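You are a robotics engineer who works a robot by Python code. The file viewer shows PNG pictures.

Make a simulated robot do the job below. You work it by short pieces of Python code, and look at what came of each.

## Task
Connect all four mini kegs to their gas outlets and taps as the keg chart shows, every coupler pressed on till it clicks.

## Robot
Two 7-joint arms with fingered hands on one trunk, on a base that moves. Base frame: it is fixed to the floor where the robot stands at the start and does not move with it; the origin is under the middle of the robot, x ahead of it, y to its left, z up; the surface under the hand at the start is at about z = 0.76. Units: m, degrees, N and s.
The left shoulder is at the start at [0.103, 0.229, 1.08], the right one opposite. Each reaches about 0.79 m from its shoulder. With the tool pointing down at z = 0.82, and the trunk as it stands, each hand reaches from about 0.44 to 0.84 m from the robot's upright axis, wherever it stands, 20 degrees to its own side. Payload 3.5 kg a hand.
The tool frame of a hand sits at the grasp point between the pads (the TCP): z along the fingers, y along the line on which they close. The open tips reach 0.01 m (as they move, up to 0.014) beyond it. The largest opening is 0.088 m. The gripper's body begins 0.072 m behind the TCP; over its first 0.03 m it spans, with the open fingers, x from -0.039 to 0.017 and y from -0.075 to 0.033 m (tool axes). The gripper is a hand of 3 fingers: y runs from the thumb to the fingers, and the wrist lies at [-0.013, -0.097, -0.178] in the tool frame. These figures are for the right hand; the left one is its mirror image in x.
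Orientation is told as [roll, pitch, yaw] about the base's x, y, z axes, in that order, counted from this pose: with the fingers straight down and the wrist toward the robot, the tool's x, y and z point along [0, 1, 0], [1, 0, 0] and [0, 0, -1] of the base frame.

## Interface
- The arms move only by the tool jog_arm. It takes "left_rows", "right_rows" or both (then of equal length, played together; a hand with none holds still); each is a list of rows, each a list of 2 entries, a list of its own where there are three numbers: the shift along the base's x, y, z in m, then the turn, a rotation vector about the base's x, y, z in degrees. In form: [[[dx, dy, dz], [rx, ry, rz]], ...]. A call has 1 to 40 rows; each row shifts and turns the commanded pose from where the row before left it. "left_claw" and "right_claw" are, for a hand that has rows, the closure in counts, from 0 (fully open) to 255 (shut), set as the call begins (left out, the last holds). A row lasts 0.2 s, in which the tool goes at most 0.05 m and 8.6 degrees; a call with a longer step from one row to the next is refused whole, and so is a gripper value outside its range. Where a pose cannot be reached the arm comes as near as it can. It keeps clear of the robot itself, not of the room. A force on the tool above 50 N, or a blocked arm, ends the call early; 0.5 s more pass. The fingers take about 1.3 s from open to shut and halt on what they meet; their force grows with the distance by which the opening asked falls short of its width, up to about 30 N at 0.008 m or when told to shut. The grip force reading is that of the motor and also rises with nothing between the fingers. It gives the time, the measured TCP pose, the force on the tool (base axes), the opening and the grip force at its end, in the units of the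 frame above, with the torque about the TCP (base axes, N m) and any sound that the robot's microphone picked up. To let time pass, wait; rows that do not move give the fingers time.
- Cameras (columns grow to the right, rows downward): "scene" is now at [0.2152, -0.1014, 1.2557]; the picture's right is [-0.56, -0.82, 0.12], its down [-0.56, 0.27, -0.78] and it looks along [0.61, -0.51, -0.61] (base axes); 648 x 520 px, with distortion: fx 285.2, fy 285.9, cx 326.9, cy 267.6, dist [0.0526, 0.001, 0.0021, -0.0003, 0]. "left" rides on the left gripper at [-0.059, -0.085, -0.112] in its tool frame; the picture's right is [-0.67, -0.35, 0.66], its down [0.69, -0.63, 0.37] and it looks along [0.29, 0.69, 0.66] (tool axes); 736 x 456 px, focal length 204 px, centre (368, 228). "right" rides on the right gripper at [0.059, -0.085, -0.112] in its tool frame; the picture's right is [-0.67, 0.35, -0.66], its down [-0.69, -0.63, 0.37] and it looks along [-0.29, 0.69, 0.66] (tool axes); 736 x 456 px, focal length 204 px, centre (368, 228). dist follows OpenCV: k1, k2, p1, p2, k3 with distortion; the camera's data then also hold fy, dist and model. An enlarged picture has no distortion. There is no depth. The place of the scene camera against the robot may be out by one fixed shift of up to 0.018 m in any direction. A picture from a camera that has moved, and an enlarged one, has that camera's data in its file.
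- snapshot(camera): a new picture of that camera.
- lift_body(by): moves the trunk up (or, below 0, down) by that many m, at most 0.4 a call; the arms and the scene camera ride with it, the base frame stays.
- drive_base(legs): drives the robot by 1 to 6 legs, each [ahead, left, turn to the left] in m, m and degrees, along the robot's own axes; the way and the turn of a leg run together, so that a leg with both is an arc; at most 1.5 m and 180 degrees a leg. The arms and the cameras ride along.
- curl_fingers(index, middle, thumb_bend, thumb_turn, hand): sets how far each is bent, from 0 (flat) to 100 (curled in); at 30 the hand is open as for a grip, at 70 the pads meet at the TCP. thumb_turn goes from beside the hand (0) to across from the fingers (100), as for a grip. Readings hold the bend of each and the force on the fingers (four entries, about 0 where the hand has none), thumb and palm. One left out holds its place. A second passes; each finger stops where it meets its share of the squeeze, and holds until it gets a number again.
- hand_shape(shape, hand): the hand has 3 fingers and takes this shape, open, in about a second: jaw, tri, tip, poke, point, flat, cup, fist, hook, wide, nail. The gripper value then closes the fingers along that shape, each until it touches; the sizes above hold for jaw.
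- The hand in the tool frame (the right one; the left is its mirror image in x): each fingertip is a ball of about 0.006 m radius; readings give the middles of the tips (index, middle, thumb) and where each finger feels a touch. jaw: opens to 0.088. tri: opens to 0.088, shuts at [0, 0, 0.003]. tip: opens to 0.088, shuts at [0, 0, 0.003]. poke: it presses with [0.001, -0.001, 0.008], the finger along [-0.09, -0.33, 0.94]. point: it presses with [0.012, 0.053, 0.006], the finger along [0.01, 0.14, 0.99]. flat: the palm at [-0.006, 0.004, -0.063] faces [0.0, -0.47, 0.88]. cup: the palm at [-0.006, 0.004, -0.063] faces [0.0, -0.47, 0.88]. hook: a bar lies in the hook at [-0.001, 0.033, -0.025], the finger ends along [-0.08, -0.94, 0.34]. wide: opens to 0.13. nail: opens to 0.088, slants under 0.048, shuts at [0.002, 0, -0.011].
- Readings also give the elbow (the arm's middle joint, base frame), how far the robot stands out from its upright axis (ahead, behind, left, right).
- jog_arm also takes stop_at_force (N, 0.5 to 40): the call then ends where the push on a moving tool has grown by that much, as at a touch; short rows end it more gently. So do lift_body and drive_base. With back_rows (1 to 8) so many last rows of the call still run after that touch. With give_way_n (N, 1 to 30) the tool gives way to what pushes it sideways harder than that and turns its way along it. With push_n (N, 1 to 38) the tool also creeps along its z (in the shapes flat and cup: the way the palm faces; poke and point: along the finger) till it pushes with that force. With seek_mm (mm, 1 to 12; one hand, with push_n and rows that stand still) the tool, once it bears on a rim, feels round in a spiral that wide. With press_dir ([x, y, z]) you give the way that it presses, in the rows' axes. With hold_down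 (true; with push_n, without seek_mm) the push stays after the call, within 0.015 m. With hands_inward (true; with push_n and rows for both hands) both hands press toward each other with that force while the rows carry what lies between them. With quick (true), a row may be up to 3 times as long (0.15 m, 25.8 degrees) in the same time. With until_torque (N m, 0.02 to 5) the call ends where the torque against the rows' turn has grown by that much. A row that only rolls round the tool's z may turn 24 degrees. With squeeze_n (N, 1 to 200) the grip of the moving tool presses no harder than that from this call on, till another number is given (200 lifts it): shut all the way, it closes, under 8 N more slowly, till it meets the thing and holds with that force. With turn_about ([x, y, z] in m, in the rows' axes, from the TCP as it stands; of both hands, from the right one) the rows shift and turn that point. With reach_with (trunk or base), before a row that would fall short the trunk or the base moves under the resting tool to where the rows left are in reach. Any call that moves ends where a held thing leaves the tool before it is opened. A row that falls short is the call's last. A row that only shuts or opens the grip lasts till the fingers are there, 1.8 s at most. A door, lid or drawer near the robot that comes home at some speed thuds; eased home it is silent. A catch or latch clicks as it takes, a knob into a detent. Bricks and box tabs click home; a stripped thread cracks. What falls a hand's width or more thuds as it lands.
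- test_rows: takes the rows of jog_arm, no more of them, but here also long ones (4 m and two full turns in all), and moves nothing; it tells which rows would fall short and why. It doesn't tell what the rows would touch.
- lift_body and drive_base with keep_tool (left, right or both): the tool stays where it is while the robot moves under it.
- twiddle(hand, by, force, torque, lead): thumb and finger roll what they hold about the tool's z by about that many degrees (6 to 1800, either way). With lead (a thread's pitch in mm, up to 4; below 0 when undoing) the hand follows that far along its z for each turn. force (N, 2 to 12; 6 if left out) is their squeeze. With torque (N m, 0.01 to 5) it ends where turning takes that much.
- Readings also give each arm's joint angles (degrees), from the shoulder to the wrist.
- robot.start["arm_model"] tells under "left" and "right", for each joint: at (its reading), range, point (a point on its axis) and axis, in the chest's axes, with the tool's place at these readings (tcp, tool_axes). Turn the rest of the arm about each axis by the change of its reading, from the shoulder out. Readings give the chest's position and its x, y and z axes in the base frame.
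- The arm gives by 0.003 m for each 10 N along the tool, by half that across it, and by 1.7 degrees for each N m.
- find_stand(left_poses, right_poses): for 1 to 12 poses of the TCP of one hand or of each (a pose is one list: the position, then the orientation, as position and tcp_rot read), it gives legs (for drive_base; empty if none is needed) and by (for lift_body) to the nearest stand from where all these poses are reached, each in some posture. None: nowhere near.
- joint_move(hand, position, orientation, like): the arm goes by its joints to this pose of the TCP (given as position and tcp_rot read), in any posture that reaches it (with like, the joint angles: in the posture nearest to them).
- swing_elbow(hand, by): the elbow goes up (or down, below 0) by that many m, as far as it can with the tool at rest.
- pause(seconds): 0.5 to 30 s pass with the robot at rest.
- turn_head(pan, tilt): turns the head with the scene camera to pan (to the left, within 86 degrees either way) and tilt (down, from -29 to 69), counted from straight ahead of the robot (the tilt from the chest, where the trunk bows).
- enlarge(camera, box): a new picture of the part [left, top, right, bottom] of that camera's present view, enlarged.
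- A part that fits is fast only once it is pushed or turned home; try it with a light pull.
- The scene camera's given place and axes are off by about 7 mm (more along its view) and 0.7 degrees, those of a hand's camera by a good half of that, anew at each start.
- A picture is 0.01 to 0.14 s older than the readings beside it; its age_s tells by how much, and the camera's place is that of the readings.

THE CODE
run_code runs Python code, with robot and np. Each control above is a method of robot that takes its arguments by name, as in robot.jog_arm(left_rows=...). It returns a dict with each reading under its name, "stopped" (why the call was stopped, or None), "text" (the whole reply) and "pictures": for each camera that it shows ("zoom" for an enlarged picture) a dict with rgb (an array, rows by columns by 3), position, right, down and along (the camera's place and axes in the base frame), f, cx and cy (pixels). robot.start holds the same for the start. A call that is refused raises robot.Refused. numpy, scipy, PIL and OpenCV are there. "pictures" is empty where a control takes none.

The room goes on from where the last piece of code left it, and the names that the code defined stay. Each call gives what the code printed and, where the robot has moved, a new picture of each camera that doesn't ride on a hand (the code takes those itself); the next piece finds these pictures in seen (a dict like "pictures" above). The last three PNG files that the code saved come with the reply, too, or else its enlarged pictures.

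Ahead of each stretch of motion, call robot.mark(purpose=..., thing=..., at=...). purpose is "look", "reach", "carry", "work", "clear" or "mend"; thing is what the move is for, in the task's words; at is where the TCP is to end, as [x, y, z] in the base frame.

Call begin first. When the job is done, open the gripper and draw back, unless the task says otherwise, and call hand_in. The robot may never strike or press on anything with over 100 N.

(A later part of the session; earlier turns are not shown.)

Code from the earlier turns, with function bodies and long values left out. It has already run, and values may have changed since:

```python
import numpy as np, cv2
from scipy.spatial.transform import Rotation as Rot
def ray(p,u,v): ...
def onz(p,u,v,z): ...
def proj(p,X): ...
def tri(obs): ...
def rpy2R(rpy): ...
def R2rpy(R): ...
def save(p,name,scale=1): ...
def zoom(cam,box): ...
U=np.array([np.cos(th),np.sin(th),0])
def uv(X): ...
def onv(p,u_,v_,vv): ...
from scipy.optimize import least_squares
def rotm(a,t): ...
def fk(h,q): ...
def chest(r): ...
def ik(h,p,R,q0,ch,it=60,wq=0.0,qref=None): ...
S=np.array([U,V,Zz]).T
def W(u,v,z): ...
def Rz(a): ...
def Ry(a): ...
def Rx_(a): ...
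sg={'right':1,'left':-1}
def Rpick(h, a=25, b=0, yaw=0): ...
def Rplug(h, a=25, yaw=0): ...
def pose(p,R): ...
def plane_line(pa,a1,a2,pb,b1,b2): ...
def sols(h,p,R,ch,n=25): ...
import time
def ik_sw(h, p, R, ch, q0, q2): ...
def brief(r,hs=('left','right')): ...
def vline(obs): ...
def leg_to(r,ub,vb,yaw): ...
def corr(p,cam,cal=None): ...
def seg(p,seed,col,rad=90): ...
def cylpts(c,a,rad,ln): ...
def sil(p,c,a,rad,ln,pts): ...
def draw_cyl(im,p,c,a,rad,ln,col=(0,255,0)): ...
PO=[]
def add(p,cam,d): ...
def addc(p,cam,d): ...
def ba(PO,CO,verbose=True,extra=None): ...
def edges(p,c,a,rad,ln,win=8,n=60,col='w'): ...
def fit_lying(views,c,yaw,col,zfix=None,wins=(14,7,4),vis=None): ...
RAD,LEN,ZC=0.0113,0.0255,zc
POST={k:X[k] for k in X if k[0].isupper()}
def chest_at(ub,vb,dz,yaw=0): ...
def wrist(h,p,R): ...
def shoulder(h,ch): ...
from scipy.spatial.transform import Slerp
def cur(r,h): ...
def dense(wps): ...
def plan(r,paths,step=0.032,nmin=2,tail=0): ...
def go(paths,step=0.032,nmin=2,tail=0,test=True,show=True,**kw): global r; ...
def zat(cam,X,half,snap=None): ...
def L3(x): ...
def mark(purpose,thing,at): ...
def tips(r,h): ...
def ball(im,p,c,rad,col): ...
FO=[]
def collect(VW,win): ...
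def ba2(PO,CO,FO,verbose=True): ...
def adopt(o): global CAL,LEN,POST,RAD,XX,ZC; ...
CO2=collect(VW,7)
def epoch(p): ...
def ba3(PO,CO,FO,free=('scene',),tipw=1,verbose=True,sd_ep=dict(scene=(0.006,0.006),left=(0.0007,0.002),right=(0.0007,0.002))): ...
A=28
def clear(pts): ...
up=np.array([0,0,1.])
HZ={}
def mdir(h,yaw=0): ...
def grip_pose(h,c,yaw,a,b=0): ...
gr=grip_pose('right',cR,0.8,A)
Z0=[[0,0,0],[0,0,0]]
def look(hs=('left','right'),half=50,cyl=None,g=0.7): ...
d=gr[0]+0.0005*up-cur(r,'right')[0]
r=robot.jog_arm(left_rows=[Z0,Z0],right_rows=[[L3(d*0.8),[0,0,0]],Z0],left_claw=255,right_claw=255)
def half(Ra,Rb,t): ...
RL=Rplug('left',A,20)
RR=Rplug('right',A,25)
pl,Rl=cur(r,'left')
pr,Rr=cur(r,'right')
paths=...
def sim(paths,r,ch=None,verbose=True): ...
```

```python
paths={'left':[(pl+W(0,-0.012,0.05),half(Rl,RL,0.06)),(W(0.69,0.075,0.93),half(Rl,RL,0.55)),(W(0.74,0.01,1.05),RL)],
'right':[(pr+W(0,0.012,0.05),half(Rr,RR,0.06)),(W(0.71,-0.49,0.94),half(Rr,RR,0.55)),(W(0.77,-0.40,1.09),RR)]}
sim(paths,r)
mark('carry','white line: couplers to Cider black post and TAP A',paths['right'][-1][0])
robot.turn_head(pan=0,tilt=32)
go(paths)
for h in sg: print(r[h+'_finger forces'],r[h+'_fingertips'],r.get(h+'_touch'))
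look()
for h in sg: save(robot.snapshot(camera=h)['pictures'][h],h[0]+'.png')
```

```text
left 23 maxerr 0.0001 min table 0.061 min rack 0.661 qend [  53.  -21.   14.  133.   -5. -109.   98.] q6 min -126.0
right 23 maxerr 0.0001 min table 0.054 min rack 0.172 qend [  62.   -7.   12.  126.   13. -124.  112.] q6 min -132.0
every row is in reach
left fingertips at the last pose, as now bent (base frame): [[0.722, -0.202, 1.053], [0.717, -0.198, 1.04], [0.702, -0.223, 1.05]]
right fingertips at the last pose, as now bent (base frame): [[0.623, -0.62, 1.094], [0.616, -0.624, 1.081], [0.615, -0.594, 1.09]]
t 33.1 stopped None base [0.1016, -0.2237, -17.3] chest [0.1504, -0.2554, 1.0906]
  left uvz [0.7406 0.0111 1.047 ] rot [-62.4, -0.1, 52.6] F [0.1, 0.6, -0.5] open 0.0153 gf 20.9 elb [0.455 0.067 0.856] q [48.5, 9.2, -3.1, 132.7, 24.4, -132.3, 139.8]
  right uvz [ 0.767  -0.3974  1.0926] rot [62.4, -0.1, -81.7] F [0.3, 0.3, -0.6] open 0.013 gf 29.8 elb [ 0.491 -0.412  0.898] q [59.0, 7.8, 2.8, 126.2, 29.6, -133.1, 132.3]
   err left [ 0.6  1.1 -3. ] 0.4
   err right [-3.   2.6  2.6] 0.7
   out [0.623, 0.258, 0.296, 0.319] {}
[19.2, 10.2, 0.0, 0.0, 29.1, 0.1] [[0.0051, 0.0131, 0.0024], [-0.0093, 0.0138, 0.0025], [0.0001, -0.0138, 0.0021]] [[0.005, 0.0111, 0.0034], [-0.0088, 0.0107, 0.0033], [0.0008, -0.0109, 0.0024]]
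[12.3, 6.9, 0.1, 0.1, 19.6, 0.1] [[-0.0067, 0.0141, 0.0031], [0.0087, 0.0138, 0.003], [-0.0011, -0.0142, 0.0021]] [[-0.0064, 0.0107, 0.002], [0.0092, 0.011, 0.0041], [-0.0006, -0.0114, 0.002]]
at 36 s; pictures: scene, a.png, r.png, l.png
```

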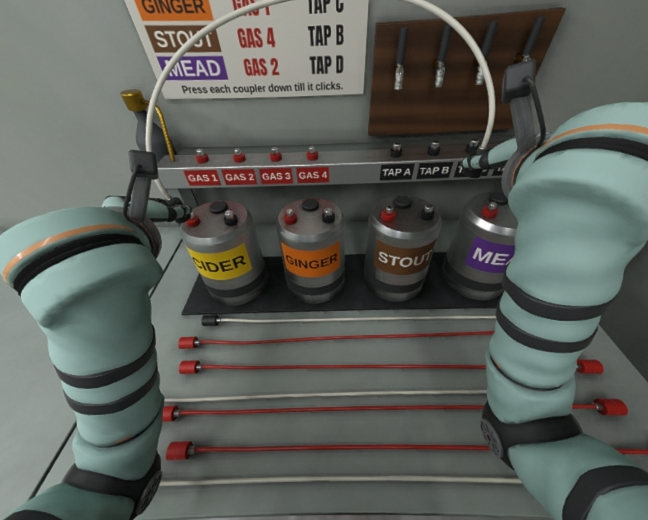

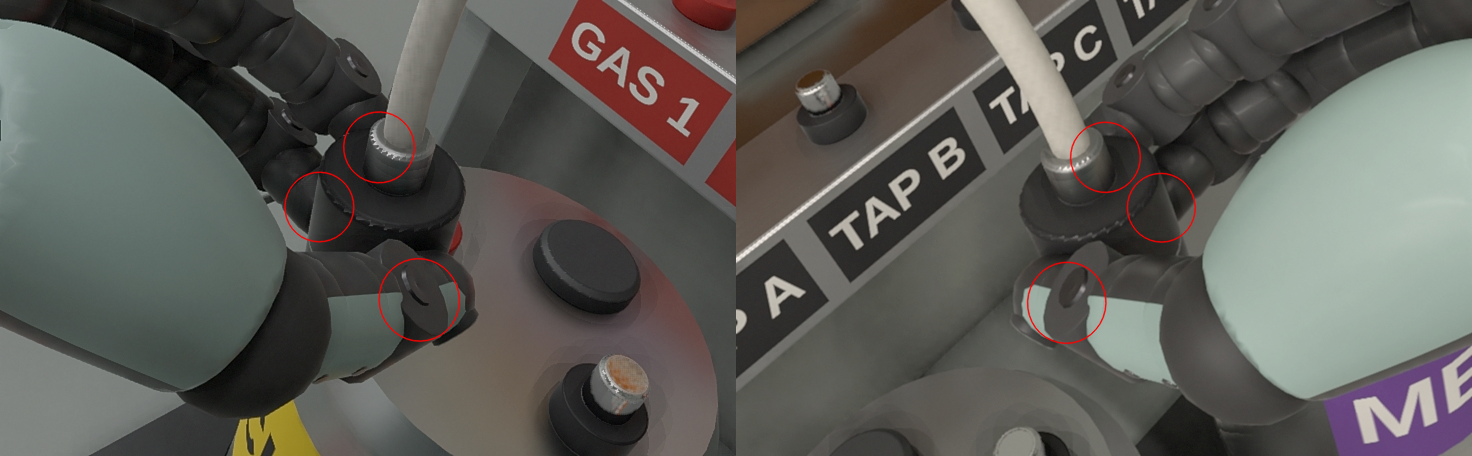

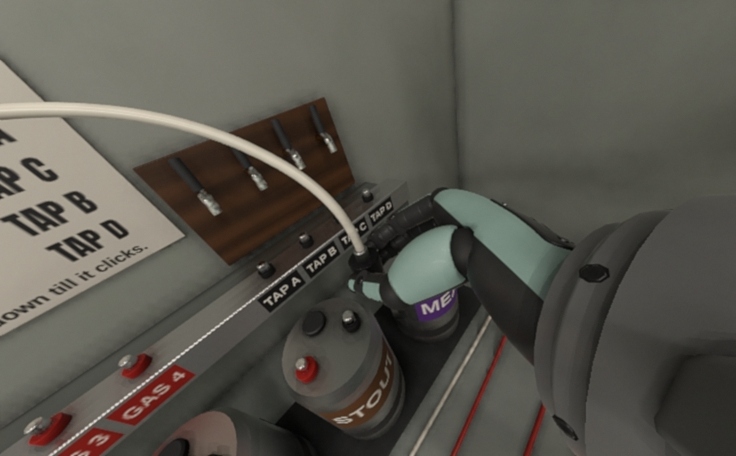

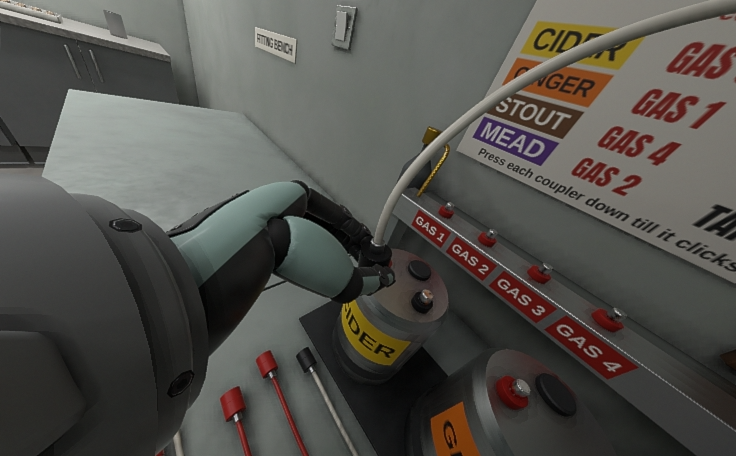

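```python
from scipy.optimize import minimize
def arch(a,b,L=0.645,n=30):
    a=np.array(a);b=np.array(b);d=np.linalg.norm((b-a)[:2]);e=np.r_[(b-a)[:2]/d,0];hz=b[2]-a[2];ds=L/n
    f=lambda t:np.sum(np.diff(np.r_[np.pi/2,t,-np.pi/2])**2*np.r_[2,np.ones(n-1),2])
    s=minimize(f,np.linspace(1.5,-1.5,n),constraints=[dict(type='eq',fun=lambda t:[ds*np.cos(t).sum()-d,ds*np.sin(t).sum()-hz])],method='SLSQP',options=dict(maxiter=300))
    return a+np.outer(np.r_[0,np.cumsum(ds*np.cos(s.x))],e)+np.outer(np.r_[0,np.cumsum(ds*np.sin(s.x))],up)
HOSE={1:('Cr','G3'),2:('Gr','G1'),3:('Sr','G4'),4:('Mr','G2'),5:('Cb','TA'),6:('Gb','TC'),7:('Sb','TB'),8:('Mb','TD')}
ARC={i:arch(POST[a]+0.022*up,POST[b]+0.022*up) for i,(a,b) in HOSE.items()}
print({i:ARC[i][:,2].max().round(3) for i in ARC})
SPH=np.array([[0,0.017,0.003,.008],[0,-0.017,0.003,.008],[0,0.035,-0.02,.014],[0,0.035,-0.048,.016],[0,-0.035,-0.035,.014],[-.005,0.005,-0.075,.03],[-.005,-0.03,-0.065,.02],[-.011,-0.04,-0.095,.032],[-.013,-0.058,-0.128,.04],[-.013,-0.097,-0.178,.05],[0.059,-0.085,-0.112,.02],[0.03,-0.075,-0.125,.014]])
def hand_sph(h,p,R): return p+(SPH[:,:3]*[sg[h],1,1])@R.T,SPH[:,3]
def pen(h,k,yw,curve,a=A,sweep=True):
    R=Rplug(h,a,yw);C,rr=hand_sph(h,POST[k]+0.006*up,R);m=0
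    back=(C[9]-C[0]);back[2]=0;back/=np.linalg.norm(back)
    for t in ((0,0.04,0.08,0.12) if sweep else (0,)):
        D=np.linalg.norm((C+t*back+min(t,0.025)*up)[:,None]-curve[None],axis=2);m=max(m,(rr[:,None]+0.012-D).max())
    return m
OPT={1:[(('left','Cr'),('right','G3')),(('right','Cr'),('left','G3'))],2:[(('right','Gr'),('left','G1'))],3:[(('right','Sr'),('left','G4'))],4:[(('right','Mr'),('left','G2'))],5:[(('left','Cb'),('right','TA'))],6:[(('left','Gb'),('right','TC'))],7:[(('left','Sb'),('right','TB'))],8:[(('left','Mb'),('right','TD'))]}
YW=np.arange(0,61,10)
PEN={(h,k):np.array([[pen(h,k,y,ARC[i]) for y in YW] for i in range(1,9)]) for o in OPT.values() for pr_ in o for h,k in pr_}
for key,M in PEN.items(): print(key,{i+1:(M[i]*1000).round().astype(int).tolist() for i in range(8) if M[i].max()>0 and key[1] not in HOSE[i+1]})
import itertools,functools
@functools.lru_cache(None)
def stepcost(j,done):
    best=None
    for pr_ in OPT[j]:
        c=0;ys=[]
        for hk in pr_:
            v=PEN[hk][[i-1 for i in done]].sum(0) if done else np.zeros(len(YW));v=v+1e-5*np.abs(YW-30);c+=v.min();ys.append((hk,int(YW[v.argmin()]),round(v.min()*1000)))
        if best is None or c<best[0]: best=(c,ys)
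    return best
res=[]
for o in itertools.permutations(range(1,9)):
    if o[0]<5: continue
    res.append((sum(stepcost(j,tuple(sorted(o[:n])))[0] for n,j in enumerate(o)),o))
res.sort()
for f0 in (5,6,7,8):
    for c,o in [x for x in res if x[1][0]==f0][:3]: print(round(c,3),o)
for c,o in [x for x in res if x[1][:2]==(5,4)][:3]: print(round(c,3),o)
```

```text
{1: np.float64(1.291), 2: np.float64(1.286), 3: np.float64(1.292), 4: np.float64(1.189), 5: np.float64(1.257), 6: np.float64(1.266), 7: np.float64(1.298), 8: np.float64(1.298)}
('left', 'Cr') {}
('right', 'G3') {2: [0, 0, 8, 28, 35, 26, 26], 3: [0, 0, 0, 0, 5, 7, 10], 5: [32, 20, 6, 12, 0, 0, 0], 6: [0, 0, 0, 0, 0, 13, 33]}
('right', 'Cr') {5: [0, 0, 0, 0, 7, 11, 9]}
('left', 'G3') {2: [30, 36, 23, 28, 7, 0, 0], 4: [0, 0, 0, 0, 3, 7, 10], 5: [0, 0, 0, 8, 27, 31, 25], 6: [31, 1, 0, 0, 0, 0, 0]}
('right', 'Gr') {6: [0, 0, 0, 1, 8, 12, 10]}
('left', 'G1') {1: [0, 21, 30, 35, 16, 26, 1], 5: [33, 15, 0, 0, 0, 0, 0]}
('right', 'Sr') {7: [0, 0, 0, 3, 10, 13, 13]}
('left', 'G4') {1: [0, 0, 0, 0, 3, 7, 7], 2: [0, 0, 15, 31, 39, 24, 27], 5: [0, 0, 0, 0, 0, 0, 14], 6: [31, 44, 31, 10, 0, 0, 0]}
('right', 'Mr') {8: [0, 0, 0, 1, 9, 12, 12]}
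('left', 'G2') {1: [0, 0, 0, 0, 14, 34, 40], 2: [35, 14, 0, 0, 4, 7, 9], 5: [11, 29, 43, 35, 12, 1, 0]}
('left', 'Cb') {1: [0, 0, 0, 1, 9, 11, 12]}
('right', 'TA') {3: [18, 29, 35, 18, 28, 6, 0], 4: [0, 0, 0, 0, 2, 17, 30], 6: [18, 4, 0, 0, 0, 0, 0], 7: [0, 0, 8, 22, 43, 29, 10]}
('left', 'Gb') {2: [0, 0, 0, 1, 8, 12, 11]}
('right', 'TC') {3: [10, 0, 0, 0, 0, 0, 0], 4: [34, 43, 37, 17, 6, 0, 0], 7: [44, 13, 0, 0, 0, 0, 0], 8: [0, 0, 0, 0, 25, 43, 38]}
('left', 'Sb') {3: [0, 0, 0, 0, 7, 11, 10]}
('right', 'TB') {3: [45, 22, 5, 0, 0, 0, 0], 4: [10, 10, 18, 31, 43, 39, 19], 6: [0, 0, 0, 0, 3, 7, 8], 8: [0, 0, 0, 0, 0, 0, 15]}
('left', 'Mb') {4: [0, 0, 0, 0, 8, 12, 9]}
('right', 'TD') {4: [24, 2, 0, 0, 0, 0, 0]}
0.002 (5, 3, 6, 7, 4, 1, 2, 8)
0.002 (5, 3, 6, 7, 4, 1, 8, 2)
0.002 (5, 3, 6, 7, 4, 8, 1, 2)
0.002 (6, 5, 3, 7, 4, 1, 2, 8)
0.002 (6, 5, 3, 7, 4, 1, 8, 2)
0.002 (6, 5, 3, 7, 4, 8, 1, 2)
0.001 (7, 2, 1, 4, 5, 3, 6, 8)
0.001 (7, 2, 4, 1, 5, 3, 6, 8)
0.001 (7, 4, 2, 1, 5, 3, 6, 8)
0.002 (8, 5, 3, 6, 7, 4, 1, 2)
0.002 (8, 5, 3, 7, 6, 4, 1, 2)
0.002 (8, 5, 6, 3, 7, 4, 1, 2)
0.012 (5, 4, 1, 7, 3, 2, 6, 8)
0.012 (5, 4, 1, 7, 3, 6, 2, 8)
0.012 (5, 4, 1, 7, 3, 6, 8, 2)
at 36 s; pictures: none, as the robot has not moved
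```

```python
def mtool(h,a): return np.array([-sg[h]*np.cos(np.radians(a)),0,np.sin(np.radians(a))])
def ntool(h,a): return np.array([sg[h]*np.sin(np.radians(a)),0,np.cos(np.radians(a))])
INH={h:(0.004*mtool(h,A)+0.0016*ntool(h,A),mtool(h,A)) for h in sg}
FR,FL=0.0047,0.009
def circ(c,a,rad): return cylpts(c,a,rad,0)[:36]
def draw_c(im,p,c,m,col=(0,255,0)):
    for cc,rr in ((c-m*LEN/2,RAD),(c+m*LEN/2,RAD),(c-m*(LEN/2+FL),FR)):
        cv2.polylines(im,[(proj(p,circ(cc,m,rr))*16).astype(np.int32)],True,col,1,cv2.LINE_AA,4)
    draw_cyl(im,p,c,m,RAD,LEN,col);draw_cyl(im,p,c-m*(LEN/2+FL/2),m,FR,FL,col)
def held(h,rr=None):
    p,R=cur(rr or r,h);return p+R@INH[h][0],R@INH[h][1]
def gam(z,g=0.55): return (255*(z['rgb']/255.)**g).astype(np.uint8)
v=[];v2=[];CZ={};SZ={}
for h in('left','right'):
    c,m=held(h);z=zat(h,c-m*0.008,30);CZ[h]=z;im=gam(z);draw_c(im,corr(z,h),c,m);v.append(im)
    z=zat('scene',c,30);SZ[h]=z;im=gam(z);draw_c(im,corr(z,'scene'),c,m);v2.append(im)
save(np.hstack(v),'a.png');save(np.hstack(v2),'b.png')
save(np.hstack([gam(CZ['left']),gam(CZ['right'])]),'c.png')
```

```text
at 36 s; pictures: a.png, b.png, c.png
```

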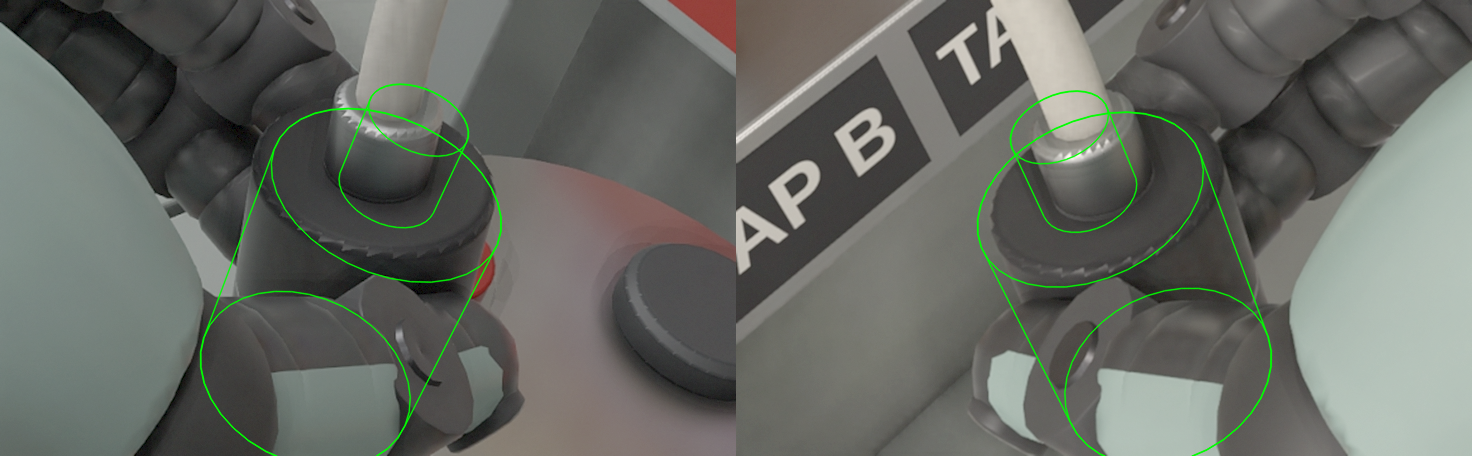

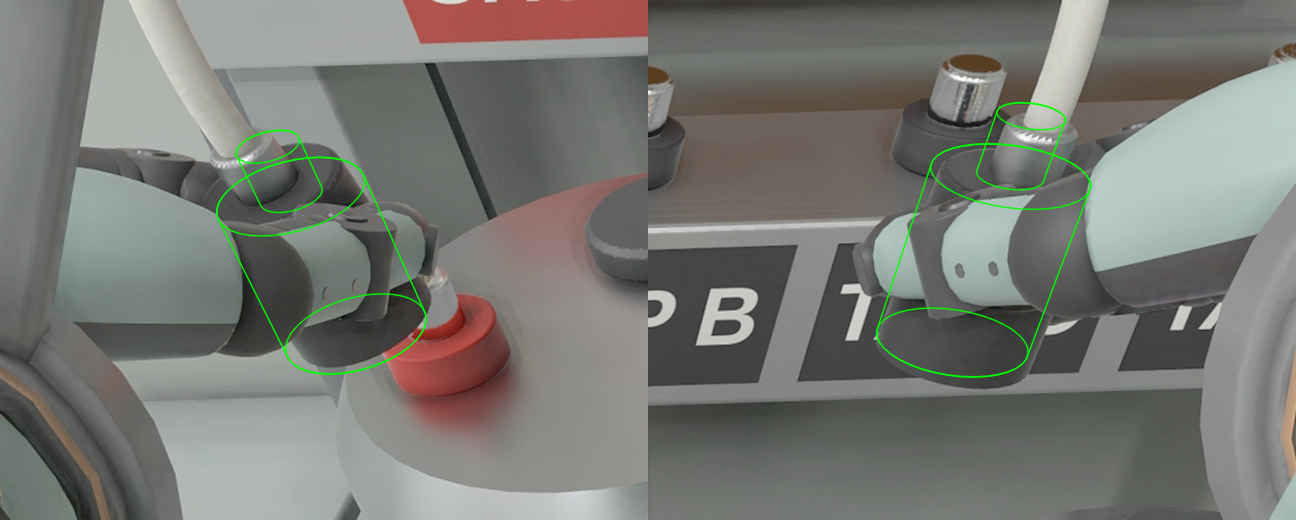

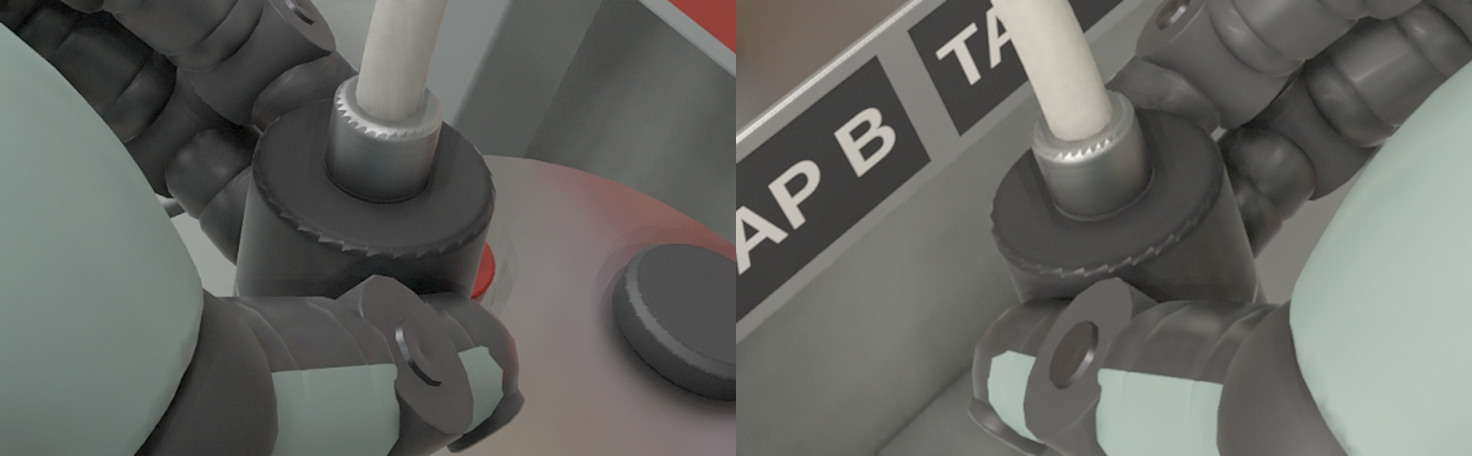

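```python
def curve_d(P,pts,closed=True):
    Q=np.vstack([P,P[:1]]) if closed else P;a=Q[:-1];d=np.diff(Q,axis=0)
    t=np.clip((((pts[:,None]-a)*d).sum(2))/(d*d).sum(1),0,1);e=pts[:,None]-(a+t[...,None]*d)
    D=np.linalg.norm(e,axis=2);i=D.argmin(1);k=np.arange(len(pts))
    return D[k,i]*np.sign(d[i,0]*e[k,i,1]-d[i,1]*e[k,i,0])
def x2pose(h,x):
    # x: centre in tool frame (3), tilt a (deg), side tilt b (deg)
    m=mtool(h,x[3])*np.cos(np.radians(x[4]))+np.array([0,1,0])*np.sin(np.radians(x[4]));return np.array(x[:3]),m
MAN={'left':dict(rim=[(252,165),(258,140),(272,120),(295,108),(455,130),(480,158),(493,190),(495,205),(265,200),(300,232),(345,252),(400,259),(450,252),(480,232)],side=[(243,215),(236,285),(488,235),(474,285)],fer=[(335,100),(345,82),(355,77),(432,92),(441,112),(330,140),(327,165),(436,150),(431,180),(345,193),(380,203),(410,199)]),
'right':dict(rim=[(256,215),(262,185),(280,160),(296,146),(400,110),(440,112),(470,130),(487,160),(489,185),(262,245),(290,268),(340,276),(390,268),(440,243),(478,210)],side=[(270,270),(284,298),(500,210),(521,285)],fer=[(296,140),(305,120),(370,90),(392,100),(400,118),(303,170),(314,200),(406,140),(413,172),(335,214),(365,216),(395,203)])}
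for h in('left','right'):
    pc=corr(CZ[h],h);p,R=cur(r,h);M={k:np.array(v,float) for k,v in MAN[h].items()}
    def f(x):
        c,m=x2pose(h,x);c=p+R@c;m=R@m
        return np.r_[curve_d(proj(pc,circ(c-m*(LEN/2-0.0003),m,RAD)),M['rim']),sil(pc,c,m,RAD,LEN,M['side']),sil(pc,c-m*(LEN/2+x[6]/2),m,x[5],x[6],M['fer']),(x[1]-0)/0.001]
    s=least_squares(f,np.r_[INH[h][0],A,0,FR,FL],x_scale=[.001]*3+[1,1,.001,.001],loss='soft_l1');print(h,s.x,np.abs(s.fun).mean(),'along/n',s.x[:3]@mtool(h,s.x[3]),s.x[:3]@ntool(h,s.x[3]))
    c,m=x2pose(h,s.x);T=np.array(r[h+'_fingertips']);print('  tip dist',np.linalg.norm(np.cross(T-c,m),axis=1),'along',(T-c)@m)
    INH[h]=(c,m)
```

```text
left [ 0.0002 -0.002   0.0007 35.0361 -5.4503  0.0046  0.0077] 1.145317537883446 along/n 0.0005361350223608255 0.00046389462110980217
  tip dist [0.0167 0.0167 0.0124] along [-0.0057  0.0068  0.0009]
right [-0.0018 -0.0016  0.     29.5091 -3.6148  0.0046  0.0075] 1.7267506118234315 along/n 0.0016060197091096377 -0.0008996660893739272
  tip dist [0.0154 0.016  0.0125] along [-0.0058  0.0067  0.0001]
at 36 s; pictures: none, as the robot has not moved
```

```python
open('/workdir/f.py','w').write('''
FR,FL,RR_=0.00465,0.0077,0.0109
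def feat(z):
    if '_G' not in z:
        im=np.log(z['rgb'].astype(np.float32)+12);G={}
        for s in (6,3,1.5):
            b=cv2.GaussianBlur(im,(0,0),s);G[s]=(cv2.Sobel(b,cv2.CV_32F,1,0,ksize=3)*s/8,cv2.Sobel(b,cv2.CV_32F,0,1,ksize=3)*s/8)
        z['_G']=G
    return z['_G']
def model_pts(c,m,o,kind):
    # points and tangents (3d) of the edges that a camera at o sees
    d=o-c;e1=d-(d@m)*m;D=np.linalg.norm(e1);e1/=D;e2=np.cross(m,e1);P=[];T=[]
    def ring(cc,rad,ang):
        P.append(cc+rad*(np.outer(np.cos(ang),e1)+np.outer(np.sin(ang),e2)));T.append(np.outer(-np.sin(ang),e1)+np.outer(np.cos(ang),e2))
    def side(c0,ts,rad):
        a=np.arccos(rad/D)
        for s in (1,-1): P.append(c0+np.outer(ts,m)+rad*(np.cos(a)*e1+s*np.sin(a)*e2));T.append(np.tile(m,(len(ts),1)))
    top=c-m*LEN/2
    if kind=='hand':
        ring(top+0.0003*m,RR_,np.radians(np.linspace(-145,145,44)));side(top,np.linspace(0.001,0.011,9),RAD)
        ring(top,FR,np.radians(np.linspace(-80,80,10)));side(top,-np.linspace(0.0005,FL-0.0005,7),FR)
        ring(top-FL*m,FR-0.0002,np.radians(np.r_[np.linspace(90,130,4),np.linspace(-130,-90,4)]))
    else:
        ring(top+0.0003*m,RR_,np.radians(np.r_[np.linspace(60,145,10),np.linspace(-145,-60,10)]));side(top,np.linspace(0.020,0.026,5),RAD)
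        ring(c+m*LEN/2,RAD-0.0002,np.radians(np.linspace(-85,85,24)));side(top,-np.linspace(0.001,FL-0.0005,5),FR)
    return np.vstack(P),np.vstack(T)
def escore(z,pc,c,m,kind,s,off=0):
    P,T=model_pts(c,m,pc['position'],kind);a=proj(pc,P)+off;t=proj(pc,P+1e-4*T)+off-a;t/=np.linalg.norm(t,axis=1)[:,None]
    gx,gy=feat(z)[s];x=a[:,0].astype(np.float32)[None];y=a[:,1].astype(np.float32)[None]
    GX=cv2.remap(gx,x,y,cv2.INTER_LINEAR)[0];GY=cv2.remap(gy,x,y,cv2.INTER_LINEAR)[0]
    gn=np.linalg.norm(GX*t[:,1:2]-GY*t[:,0:1],axis=1);gt=np.linalg.norm(GX*t[:,0:1]+GY*t[:,1:2],axis=1)
    g=np.maximum(0,gn-gt);return np.sum(g/(g+0.05))
def fit_held(h,x0,use_scene=True,tries=6):
    p,R=cur(r,h);c,m=x2pose(h,x0);c=p+R@c;m=R@m
    z=zat(h,c-m*0.008,30);pc=corr(z,h);zs=zat('scene',c,30) if use_scene else None;ps=corr(zs,'scene') if use_scene else None
    T=np.array(r[h+'_fingertips']);tc=r.get(h+'_touch');tc=np.array([t for t in tc if t is not None and len(t)==3]) if tc else np.zeros((0,3))
    sc=np.array([.001,.001,.001,4,4,6,6])
    def cost(y,s):
        x=y*sc;ct,mt=x2pose(h,x);c=p+R@ct;m=R@mt
        e=-escore(z,pc,c,m,'hand',s)
        if use_scene: e+=-0.7*escore(zs,ps,c,m,'scene',s if s<6 else 3,x[5:7])+0.5*((x[5:7]/10)**2).sum()
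        d=np.linalg.norm(np.cross(T-ct,mt),axis=1)
        e+=0.5*(((d[0]-d[1])/0.0008)**2+((d[:2].mean()-d[2]-0.0008)/0.0006)**2)
        return e+0.5*(x[4]/6)**2+0.5*((x[3]-x0[3])/15)**2
    best=None;g=np.random.default_rng(1)
    for k in range(tries):
        y=np.r_[x0[:5],0,0]/sc+(g.normal(size=7)*[1,.3,1,1.5,.5,1,1] if k else 0)
        for s in (6,3,1.5):
            o=minimize(cost,y,args=(s,),method='Nelder-Mead',options=dict(initial_simplex=np.vstack([y,y+np.eye(7)*s/6]),xatol=.02,fatol=.02,maxfev=500));y=o.x
        if best is None or o.fun<best[0]: best=(o.fun,y*sc)
    x=best[1];ct,mt=x2pose(h,x);c=p+R@ct;m=R@mt;ims=[]
    for zz,pp,kind,off in ((z,pc,'hand',0),(zs,ps,'scene',x[5:7])):
        if zz is None: continue
        im=gam(zz)
        for a in proj(pp,model_pts(c,m,pp['position'],kind)[0])+off: cv2.circle(im,tuple(np.round(a).astype(int)),1,(0,255,0),-1)
        ims.append(im[(im.shape[0]-456)//2:][:456,90:-90])
    print(h,'in hand mm',(x[:3]*1000).round(1),'tilt',x[3:5].round(1),'off',x[5:].round(),'score',round(best[0],1),'tipdist',(np.linalg.norm(np.cross(T-ct,mt),axis=1)*1000).round(1),'along',((T-ct)@mt*1000).round(1))
    return x[:5],np.hstack(ims)
''')
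exec(open('/workdir/f.py').read())
XH={};t0=time.time()
for h in('left','right'):
    XH[h],im=fit_held(h,np.r_[0.003*mtool(h,A)+0.001*ntool(h,A),A+3,0]);INH[h]=x2pose(h,XH[h]);save(im,h[0]+'.png')
print(time.time()-t0)
zl=zat('left',POST['Cb'],30);zr=zat('right',POST['TA'],30)
v=[]
for z,h,k in((zl,'left','Cb'),(zr,'right','TA')):
    im=gam(z,0.8);pc=corr(z,h);draw_cyl(im,pc,POST[k]-0.006*up,up,0.006,0.012);cv2.drawMarker(im,tuple(proj(pc,POST[k]).round().astype(int)),(0,255,0),0,8);v.append(im);print(proj(pc,POST[k]))
save(np.hstack(v),'a.png')
```

```text
left in hand mm [ 0.7 -0.4  2. ] tilt [35.4 -4. ] off [1. 4.] score -80.5 tipdist [15.  15.2 13.9] along [-6.4  6.1 -0.4]
right in hand mm [-2.3 -0.2  1.7] tilt [31.2  0.1] off [-4. 16.] score -71.1 tipdist [14.  14.3 13.7] along [-6.   6.4 -1.9]
23.024810552597046
[374.8589 228.5932]
[370.7077 235.3062]
at 36 s; pictures: l.png, r.png, a.png
```

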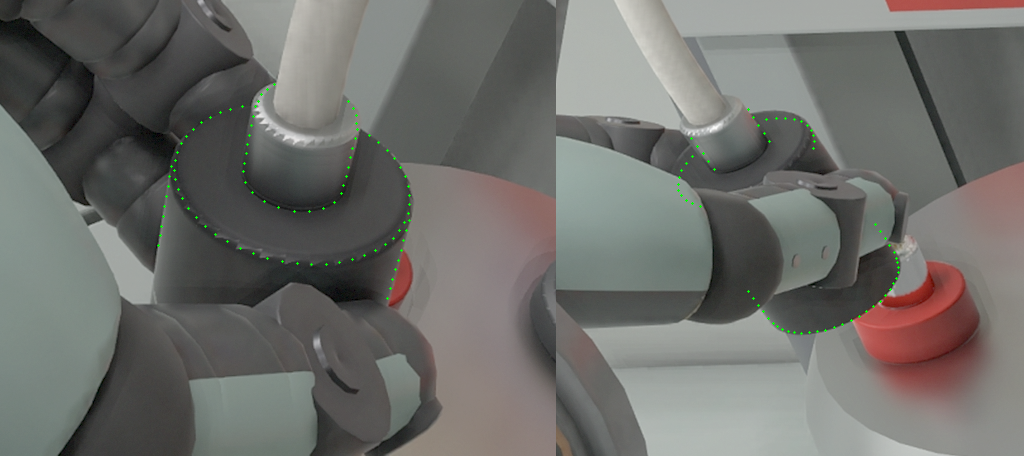

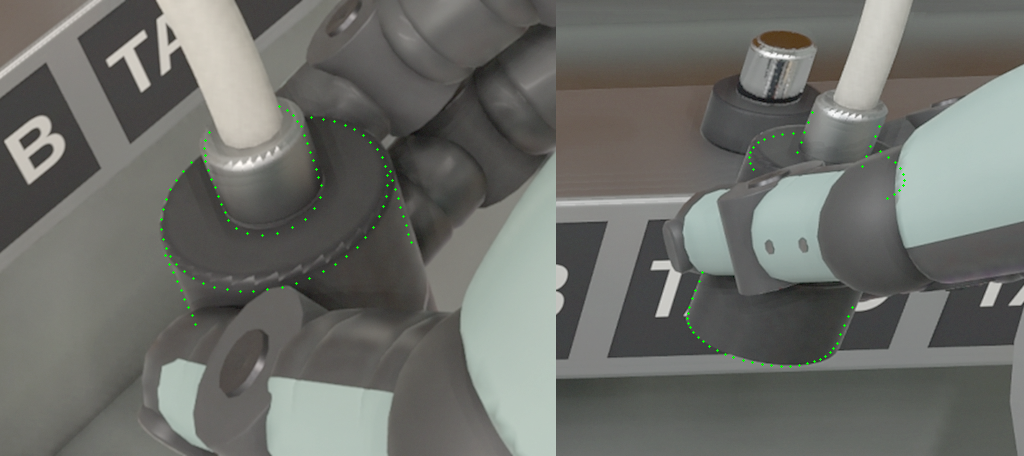

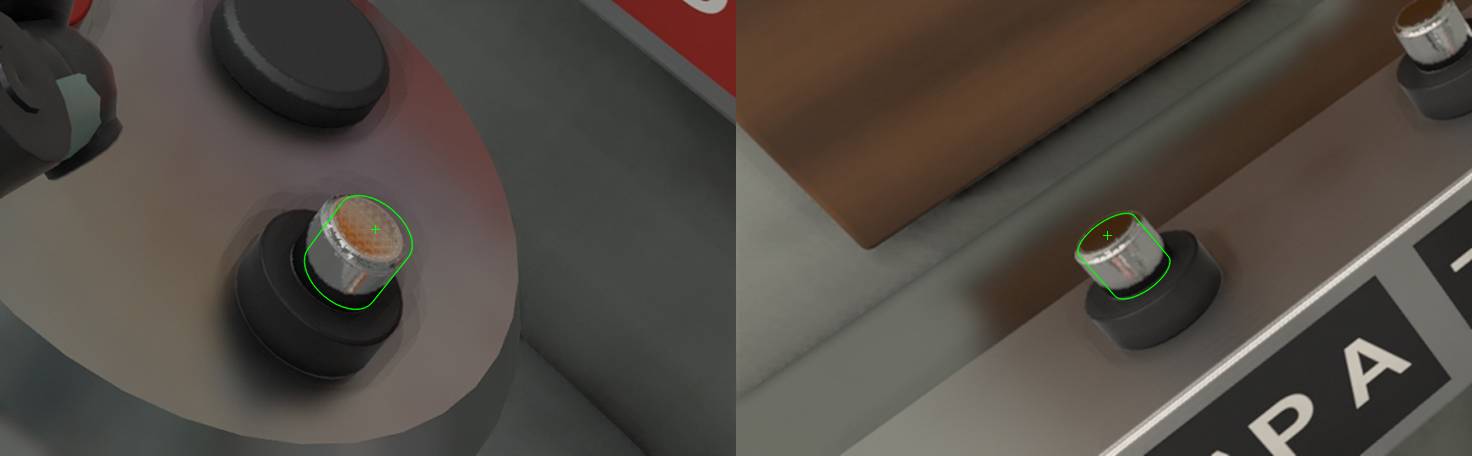

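```python
open('/workdir/p.py','w').write('''
PD=dict(rb=0.0065,rr=0.0055,lp=0.012,rc=0.0115,lc=0.010)
def isred(k): return k[0]=='G' and k[1] in '1234r' or k[1]=='r'
def post_pts(X,o,red,D_=None):
    D_=D_ or PD;rp=D_['rr'] if red else D_['rb'];m=-up;d=o-X;e1=d-(d@m)*m;D=np.linalg.norm(e1);e1/=D;e2=np.cross(m,e1);P=[];T=[]
    def ring(t,rad,ang):
        ang=np.radians(ang);P.append(X+t*m+rad*(np.outer(np.cos(ang),e1)+np.outer(np.sin(ang),e2)));T.append(np.outer(-np.sin(ang),e1)+np.outer(np.cos(ang),e2))
    def side(ts,rad):
        a=np.arccos(rad/D)
        for s in (1,-1): P.append(X+np.outer(ts,m)+rad*(np.cos(a)*e1+s*np.sin(a)*e2));T.append(np.tile(m,(len(ts),1)))
    ring(0.0003,rp-0.0005,np.linspace(115,245,10));side(np.linspace(0.0015,D_['lp']-0.003,7),rp)
    side(np.linspace(D_['lp']+0.001,D_['lp']+D_['lc']-0.001,5),D_['rc']);ring(D_['lp']+D_['lc'],D_['rc'],np.linspace(-75,75,14))
    ring(D_['lp'],D_['rc']-0.0003,np.r_[np.linspace(95,130,4),np.linspace(-130,-95,4)])
    return np.vstack(P),np.vstack(T)
def pscore(z,pc,X,red,s,off=0,D_=None):
    P,T=post_pts(X,pc['position'],red,D_);a=proj(pc,P)+off;t=proj(pc,P+1e-4*T)+off-a;t/=np.linalg.norm(t,axis=1)[:,None]
    gx,gy=feat(z)[s];x=a[:,0].astype(np.float32)[None];y=a[:,1].astype(np.float32)[None]
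    GX=cv2.remap(gx,x,y,cv2.INTER_LINEAR)[0];GY=cv2.remap(gy,x,y,cv2.INTER_LINEAR)[0]
    g=np.maximum(0,np.linalg.norm(GX*t[:,1:2]-GY*t[:,0:1],axis=1)-np.linalg.norm(GX*t[:,0:1]+GY*t[:,1:2],axis=1));return np.sum(g/(g+0.07))
def find_post(cam,k,z=None,rng_=18):
    z=z or zat(cam,POST[k]-0.008*up,30);pc=corr(z,cam);X=POST[k];red=isred(k)
    g=[(pscore(z,pc,X,red,3,np.array([a,b])),a,b) for a in range(-rng_,rng_+1,3) for b in range(-rng_,rng_+1,3)];y=np.array(max(g)[1:],float)
    o=minimize(lambda y:-pscore(z,pc,X,red,1.5,y),y,method='Nelder-Mead',options=dict(initial_simplex=np.vstack([y,y+1.5*np.eye(2)]),xatol=.1,fatol=.01))
    px=proj(pc,X)+o.x;im=gam(z,0.75)
    for a in proj(pc,post_pts(X,pc['position'],red)[0])+o.x: cv2.circle(im,tuple(np.round(a).astype(int)),1,(0,255,0),-1)
    c=np.clip(proj(pc,X-0.01*up),[130,130],[im.shape[1]-130,im.shape[0]-130]).astype(int)
    oo,d=ray(pc,*px);e=(X-oo)@d*d+oo-X
    return dict(k=k,z=z,cam=cam,px=px,off=o.x,score=-o.fun,e=e,im=im[c[1]-130:c[1]+130,c[0]-130:c[0]+130])
''')
exec(open('/workdir/p.py').read())
lst=[('left',k) for k in('Cb','G1','G2','G3','G4','Gr')]+[('right',k) for k in('TA','TB','Sr','Sb','G4','TD')]
FP=[find_post(c,k) for c,k in lst]
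def cost(y):
    D_=dict(zip(PD,np.array(list(PD.values()))+y[:5]*0.0005));return -sum(pscore(o['z'],corr(o['z'],o['cam']),POST[o['k']],isred(o['k']),1.5,o['off'],D_) for o in FP)
for it in range(3):
    o=minimize(cost,np.zeros(5),method='Nelder-Mead',options=dict(initial_simplex=np.vstack([np.zeros(5),np.eye(5)]),xatol=.05,fatol=.05))
    PD=dict(zip(PD,np.array(list(PD.values()))+o.x*0.0005));FP=[find_post(o['cam'],o['k'],o['z']) for o in FP];print(PD,o.fun)
for o in FP: print(o['cam'],o['k'],o['off'].round(1),round(o['score']),(S.T@o['e']*1000).round(1))
save(np.vstack([np.hstack([o['im'] for o in FP[:6]]),np.hstack([o['im'] for o in FP[6:]])]),'a.png')
```

```text
{'rb': np.float64(0.0069020113106884814), 'rr': np.float64(0.005616559640407615), 'lp': np.float64(0.011953222515409813), 'rc': np.float64(0.011683487853109367), 'lc': np.float64(0.009891980219198956)} -442.3080770691435
{'rb': np.float64(0.00692620372216541), 'rr': np.float64(0.005749538269046813), 'lp': np.float64(0.011871697778812073), 'rc': np.float64(0.011739236945745241), 'lc': np.float64(0.009906197519766027)} -448.5714526539431
{'rb': np.float64(0.006943661356084885), 'rr': np.float64(0.005783260921453229), 'lp': np.float64(0.011816669863759725), 'rc': np.float64(0.011744682056973363), 'lc': np.float64(0.009961940676186646)} -451.5345080692992
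left Cb [-8.1 -1.5] 37 [-0.5  1.  -0.4]
left G1 [-7.3  1. ] 41 [-0.6  1.1 -0.8]
left G2 [-9.6  0.8] 40 [-0.4  1.2 -1. ]
left G3 [-15.5  -0.4] 38 [-0.2  1.5 -1.3]
left G4 [-32.5  -8.1] 33 [ 0.3  2.4 -1.6]
left Gr [-16.   -9.9] 37 [ 0.   1.4 -0.6]
right TA [-0.5 -3. ] 40 [ 0.3 -0.3  0.5]
right TB [-3. -3.] 39 [0.4 0.1 0.8]
right Sr [-3.5  2.5] 37 [0.  0.5 0.1]
right Sb [-1.7 -4.7] 36 [ 0.6 -0.3  0.5]
right G4 [ 4.9 -7.5] 37 [ 0.6 -0.7  0.3]
right TD [-2.8 -3.4] 38 [0.6 0.1 1. ]
at 36 s; pictures: a.png
```

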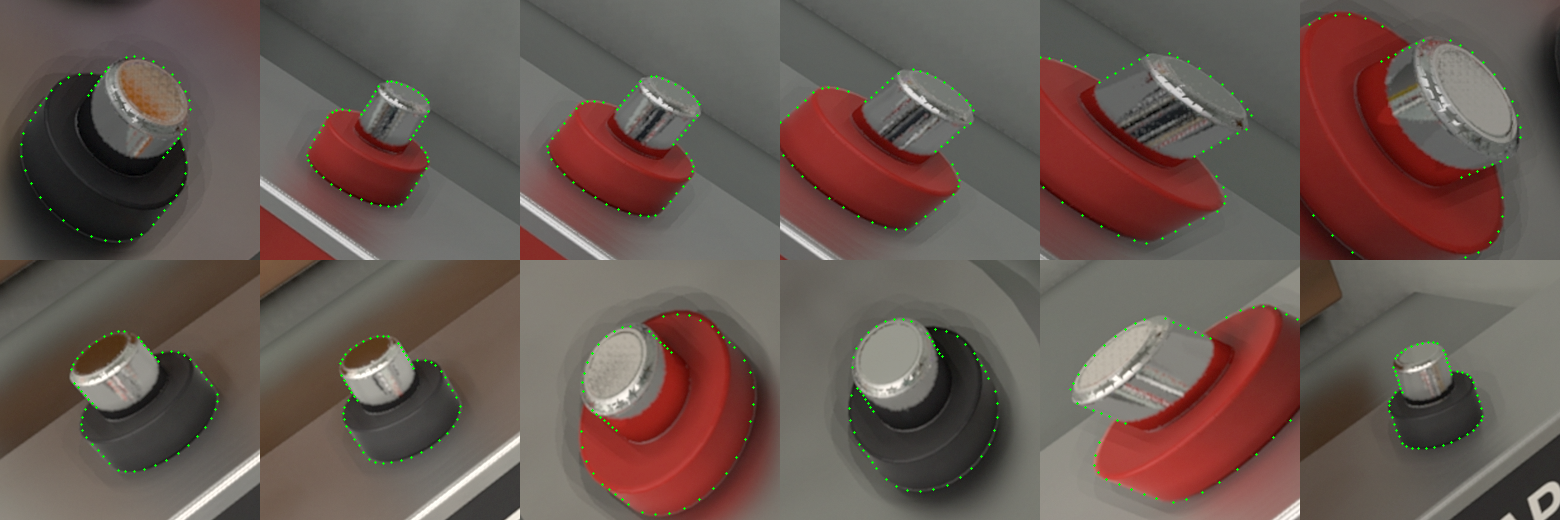

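```python
for o in FP: PO.append((o['k'],o['z'],o['cam'],o['px']))
adopt(ba3(PO,CO2,FO,free=('scene','left','right')))
for k in POST: print(k,uv(POST[k]),end='; ')
print()
for h in('left','right'):
    XH[h],im=fit_held(h,XH[h],tries=10);INH[h]=x2pose(h,XH[h]);save(im,h[0]+'.png')
```

```text
cost 200.6367451963559 rad 0.011189508348461656 len 0.02670059774864322 zc 0.7716256333048812
scene [0.0033 0.003  0.0035] [ 0.0595 -0.6905  0.5442]
left [-0.0004  0.003   0.0009] [-0.2235  0.1834 -0.0351]
right [-0.0033 -0.0018  0.0002] [-0.1041 -0.0914  0.0917]
   left [ 0.334 -0.118  1.338] [-0.1 -0.   0.1] [-0.04 -0.01 -0.06]
   left [ 0.491 -0.14   0.926] [ 0.5 -0.1  0.3] [0.04 0.03 0.04]
   left [ 0.493 -0.141  1.043] [ 0.1  0.  -0. ] [ 0.01 -0.    0.05]
   left [ 0.603 -0.234  1.152] [ 0.1 -0.  -0.4] [-0.01  0.06 -0.03]
   right [ 0.225 -0.38   1.315] [ 0.3  0.1 -0.3] [-0.    0.06 -0.01]
   right [ 0.34  -0.623  0.922] [ 0.1  0.3 -0. ] [-0.01 -0.04 -0.05]
   right [ 0.341 -0.624  1.041] [ 0.1 -0.6 -0.2] [0.03 0.04 0.06]
   right [ 0.53  -0.533  1.197] [0.  0.2 0.1] [-0.04  0.01  0.02]
   scene [ 0.236 -0.289  1.396] [ 0.5 -1.2  0.4] [ 0.01 -0.06  0.07]
   scene [ 0.239 -0.085  1.303] [0.4 4.8 1.4] [ 0.01 -0.15  0.04]
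   scene [ 0.298 -0.305  1.25 ] [ 0.3 -2.4 -0.5] [-0.   -0.04  0.08]
rms px 0.7148773716351041 []
tips [array([-3.,  2.]), array([1., 0.]), array([-5., -5.]), array([-4.,  3.]), array([-3., -1.]), array([ 15., -12.])]
{'G1': array([0.9764, 0.057 , 1.0314]), 'TD': array([ 0.9786, -0.5633,  1.0327]), 'Cb': array([ 0.8365, -0.0189,  0.9774]), 'Mb': array([ 0.838 , -0.5589,  0.9786]), 'm1': array([0.7695, 0.1242, 0.7648]), 'm2': array([ 0.7726, -0.6325,  0.766 ])} {'w3L': array([0.6729, 0.1438, 0.7716]), 'w3R': array([ 0.6853, -0.5591,  0.7716])}
Cb [ 0.8365 -0.0189  0.9774]; Cr [0.8353 0.0512 0.9774]; G1 [0.9764 0.057  1.0314]; G2 [ 0.9767 -0.0181  1.0315]; G3 [ 0.9761 -0.0931  1.0319]; G4 [ 0.976  -0.1679  1.0323]; Gb [ 0.8368 -0.1988  0.9782]; Gr [ 0.8367 -0.1289  0.9775]; Mb [ 0.838  -0.5589  0.9786]; Mr [ 0.8384 -0.489   0.978 ]; Sb [ 0.8367 -0.3787  0.9791]; Sr [ 0.8369 -0.3087  0.9781]; TA [ 0.9781 -0.3381  1.0319]; TB [ 0.9763 -0.4126  1.0331]; TC [ 0.9776 -0.4879  1.0327]; TD [ 0.9786 -0.5633  1.0327]; 
left in hand mm [ 0.6 -0.2  2.3] tilt [35.1 -3.5] off [-1.  6.] score -80.2 tipdist [14.8 15.  14.1] along [-6.4  6.2 -0.7]
right in hand mm [-2.1 -0.5  0.8] tilt [31.3 -1.2] off [-10.  14.] score -72.9 tipdist [14.4 14.6 13.6] along [-5.6  6.7 -1. ]
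at 36 s; pictures: l.png, r.png
```

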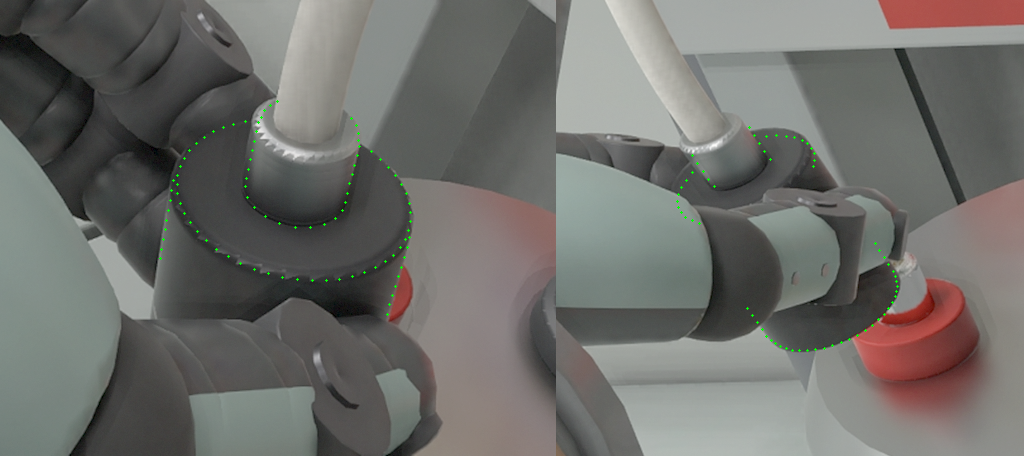

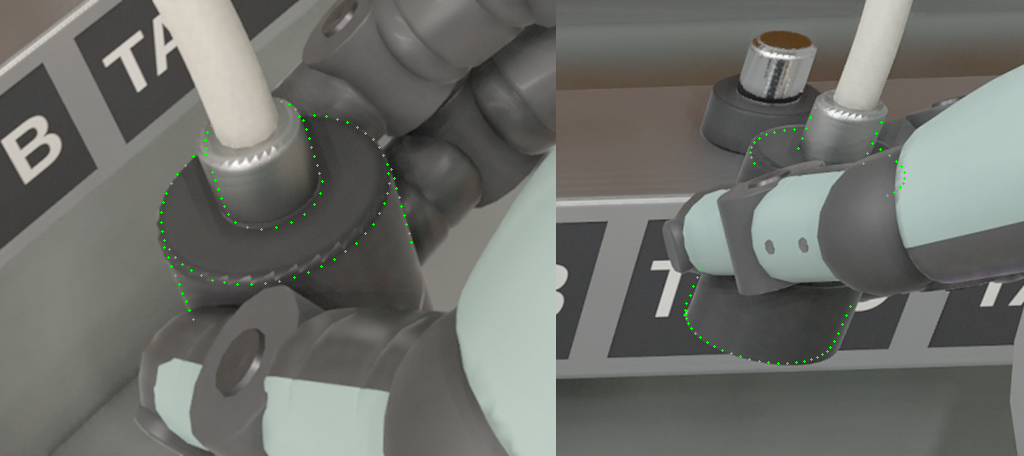

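```python
def align(a,b):
    v=np.cross(a,b);s_=np.linalg.norm(v)
    return np.eye(3) if s_<1e-9 else Rot.from_rotvec(v/s_*np.arctan2(s_,a@b)).as_matrix()
def plug_pose(h,k,yaw,dz,off=0):
    c,m=INH[h];R=Rplug(h,XH[h][3],yaw);R=align(R@m,-up)@R
    return POST[k]+off+dz*up-R@(c+m*LEN/2),R
def mouth(h,k):
    c,m=held(h);return (S.T@(c+m*LEN/2-POST[k])*1000).round(1),(np.degrees(S.T@m)[:2]).round(1)
hl=plug_pose('left','Cb',20,0.008);hr=plug_pose('right','TA',28,0.008)
paths={'left':[(hl[0]+W(-0.02,0.005,0.02),hl[1]),hl],'right':[(hr[0]+W(-0.03,-0.005,0.02),hr[1]),hr]}
mark('carry','white line: couplers to Cider black post and TAP A',hr[0])
go(paths,step=0.028,tail=1)
print(mouth('left','Cb'),mouth('right','TA'))
def sview(items,half=30):
    v=[]
    for h,k in items:
        z=zat('scene',POST[k]+0.008*up,half);v.append(gam(z,0.65))
    save(np.hstack(v),'s.png')
sview([('left','Cb'),('right','TA')]);look()
```

```text
t 37.9 stopped None base [0.1016, -0.2237, -17.3] chest [0.1502, -0.2558, 1.0902]
  left uvz [ 0.8338 -0.0192  1.003 ] rot [-54.6, -3.3, 53.0] F [0.8, -0.7, 0.1] open 0.0154 gf 20.7 elb [0.486 0.083 0.889] q [55.6, 15.0, -11.6, 107.9, 19.5, -119.7, 142.7]
  right uvz [ 0.981  -0.3388  1.0539] rot [58.6, -1.5, -79.8] F [-0.1, -0.3, -0.6] open 0.0131 gf 30.1 elb [ 0.552 -0.421  1.004] q [79.9, 17.9, -13.6, 65.0, 16.2, -84.7, 131.6]
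   err left [-1.3 -0.9  2.4] 0.4
   err right [ 2.4 -0.6 -1.6] 0.6
   out [0.836, 0.258, 0.313, 0.324] {}
(array([-1.3, -0.9, 10.4]), array([-0.3, -0.1])) (array([ 2.4, -0.6,  6.4]), array([ 0.1, -0.3]))
at 38 s; pictures: scene, s.png, a.png
```

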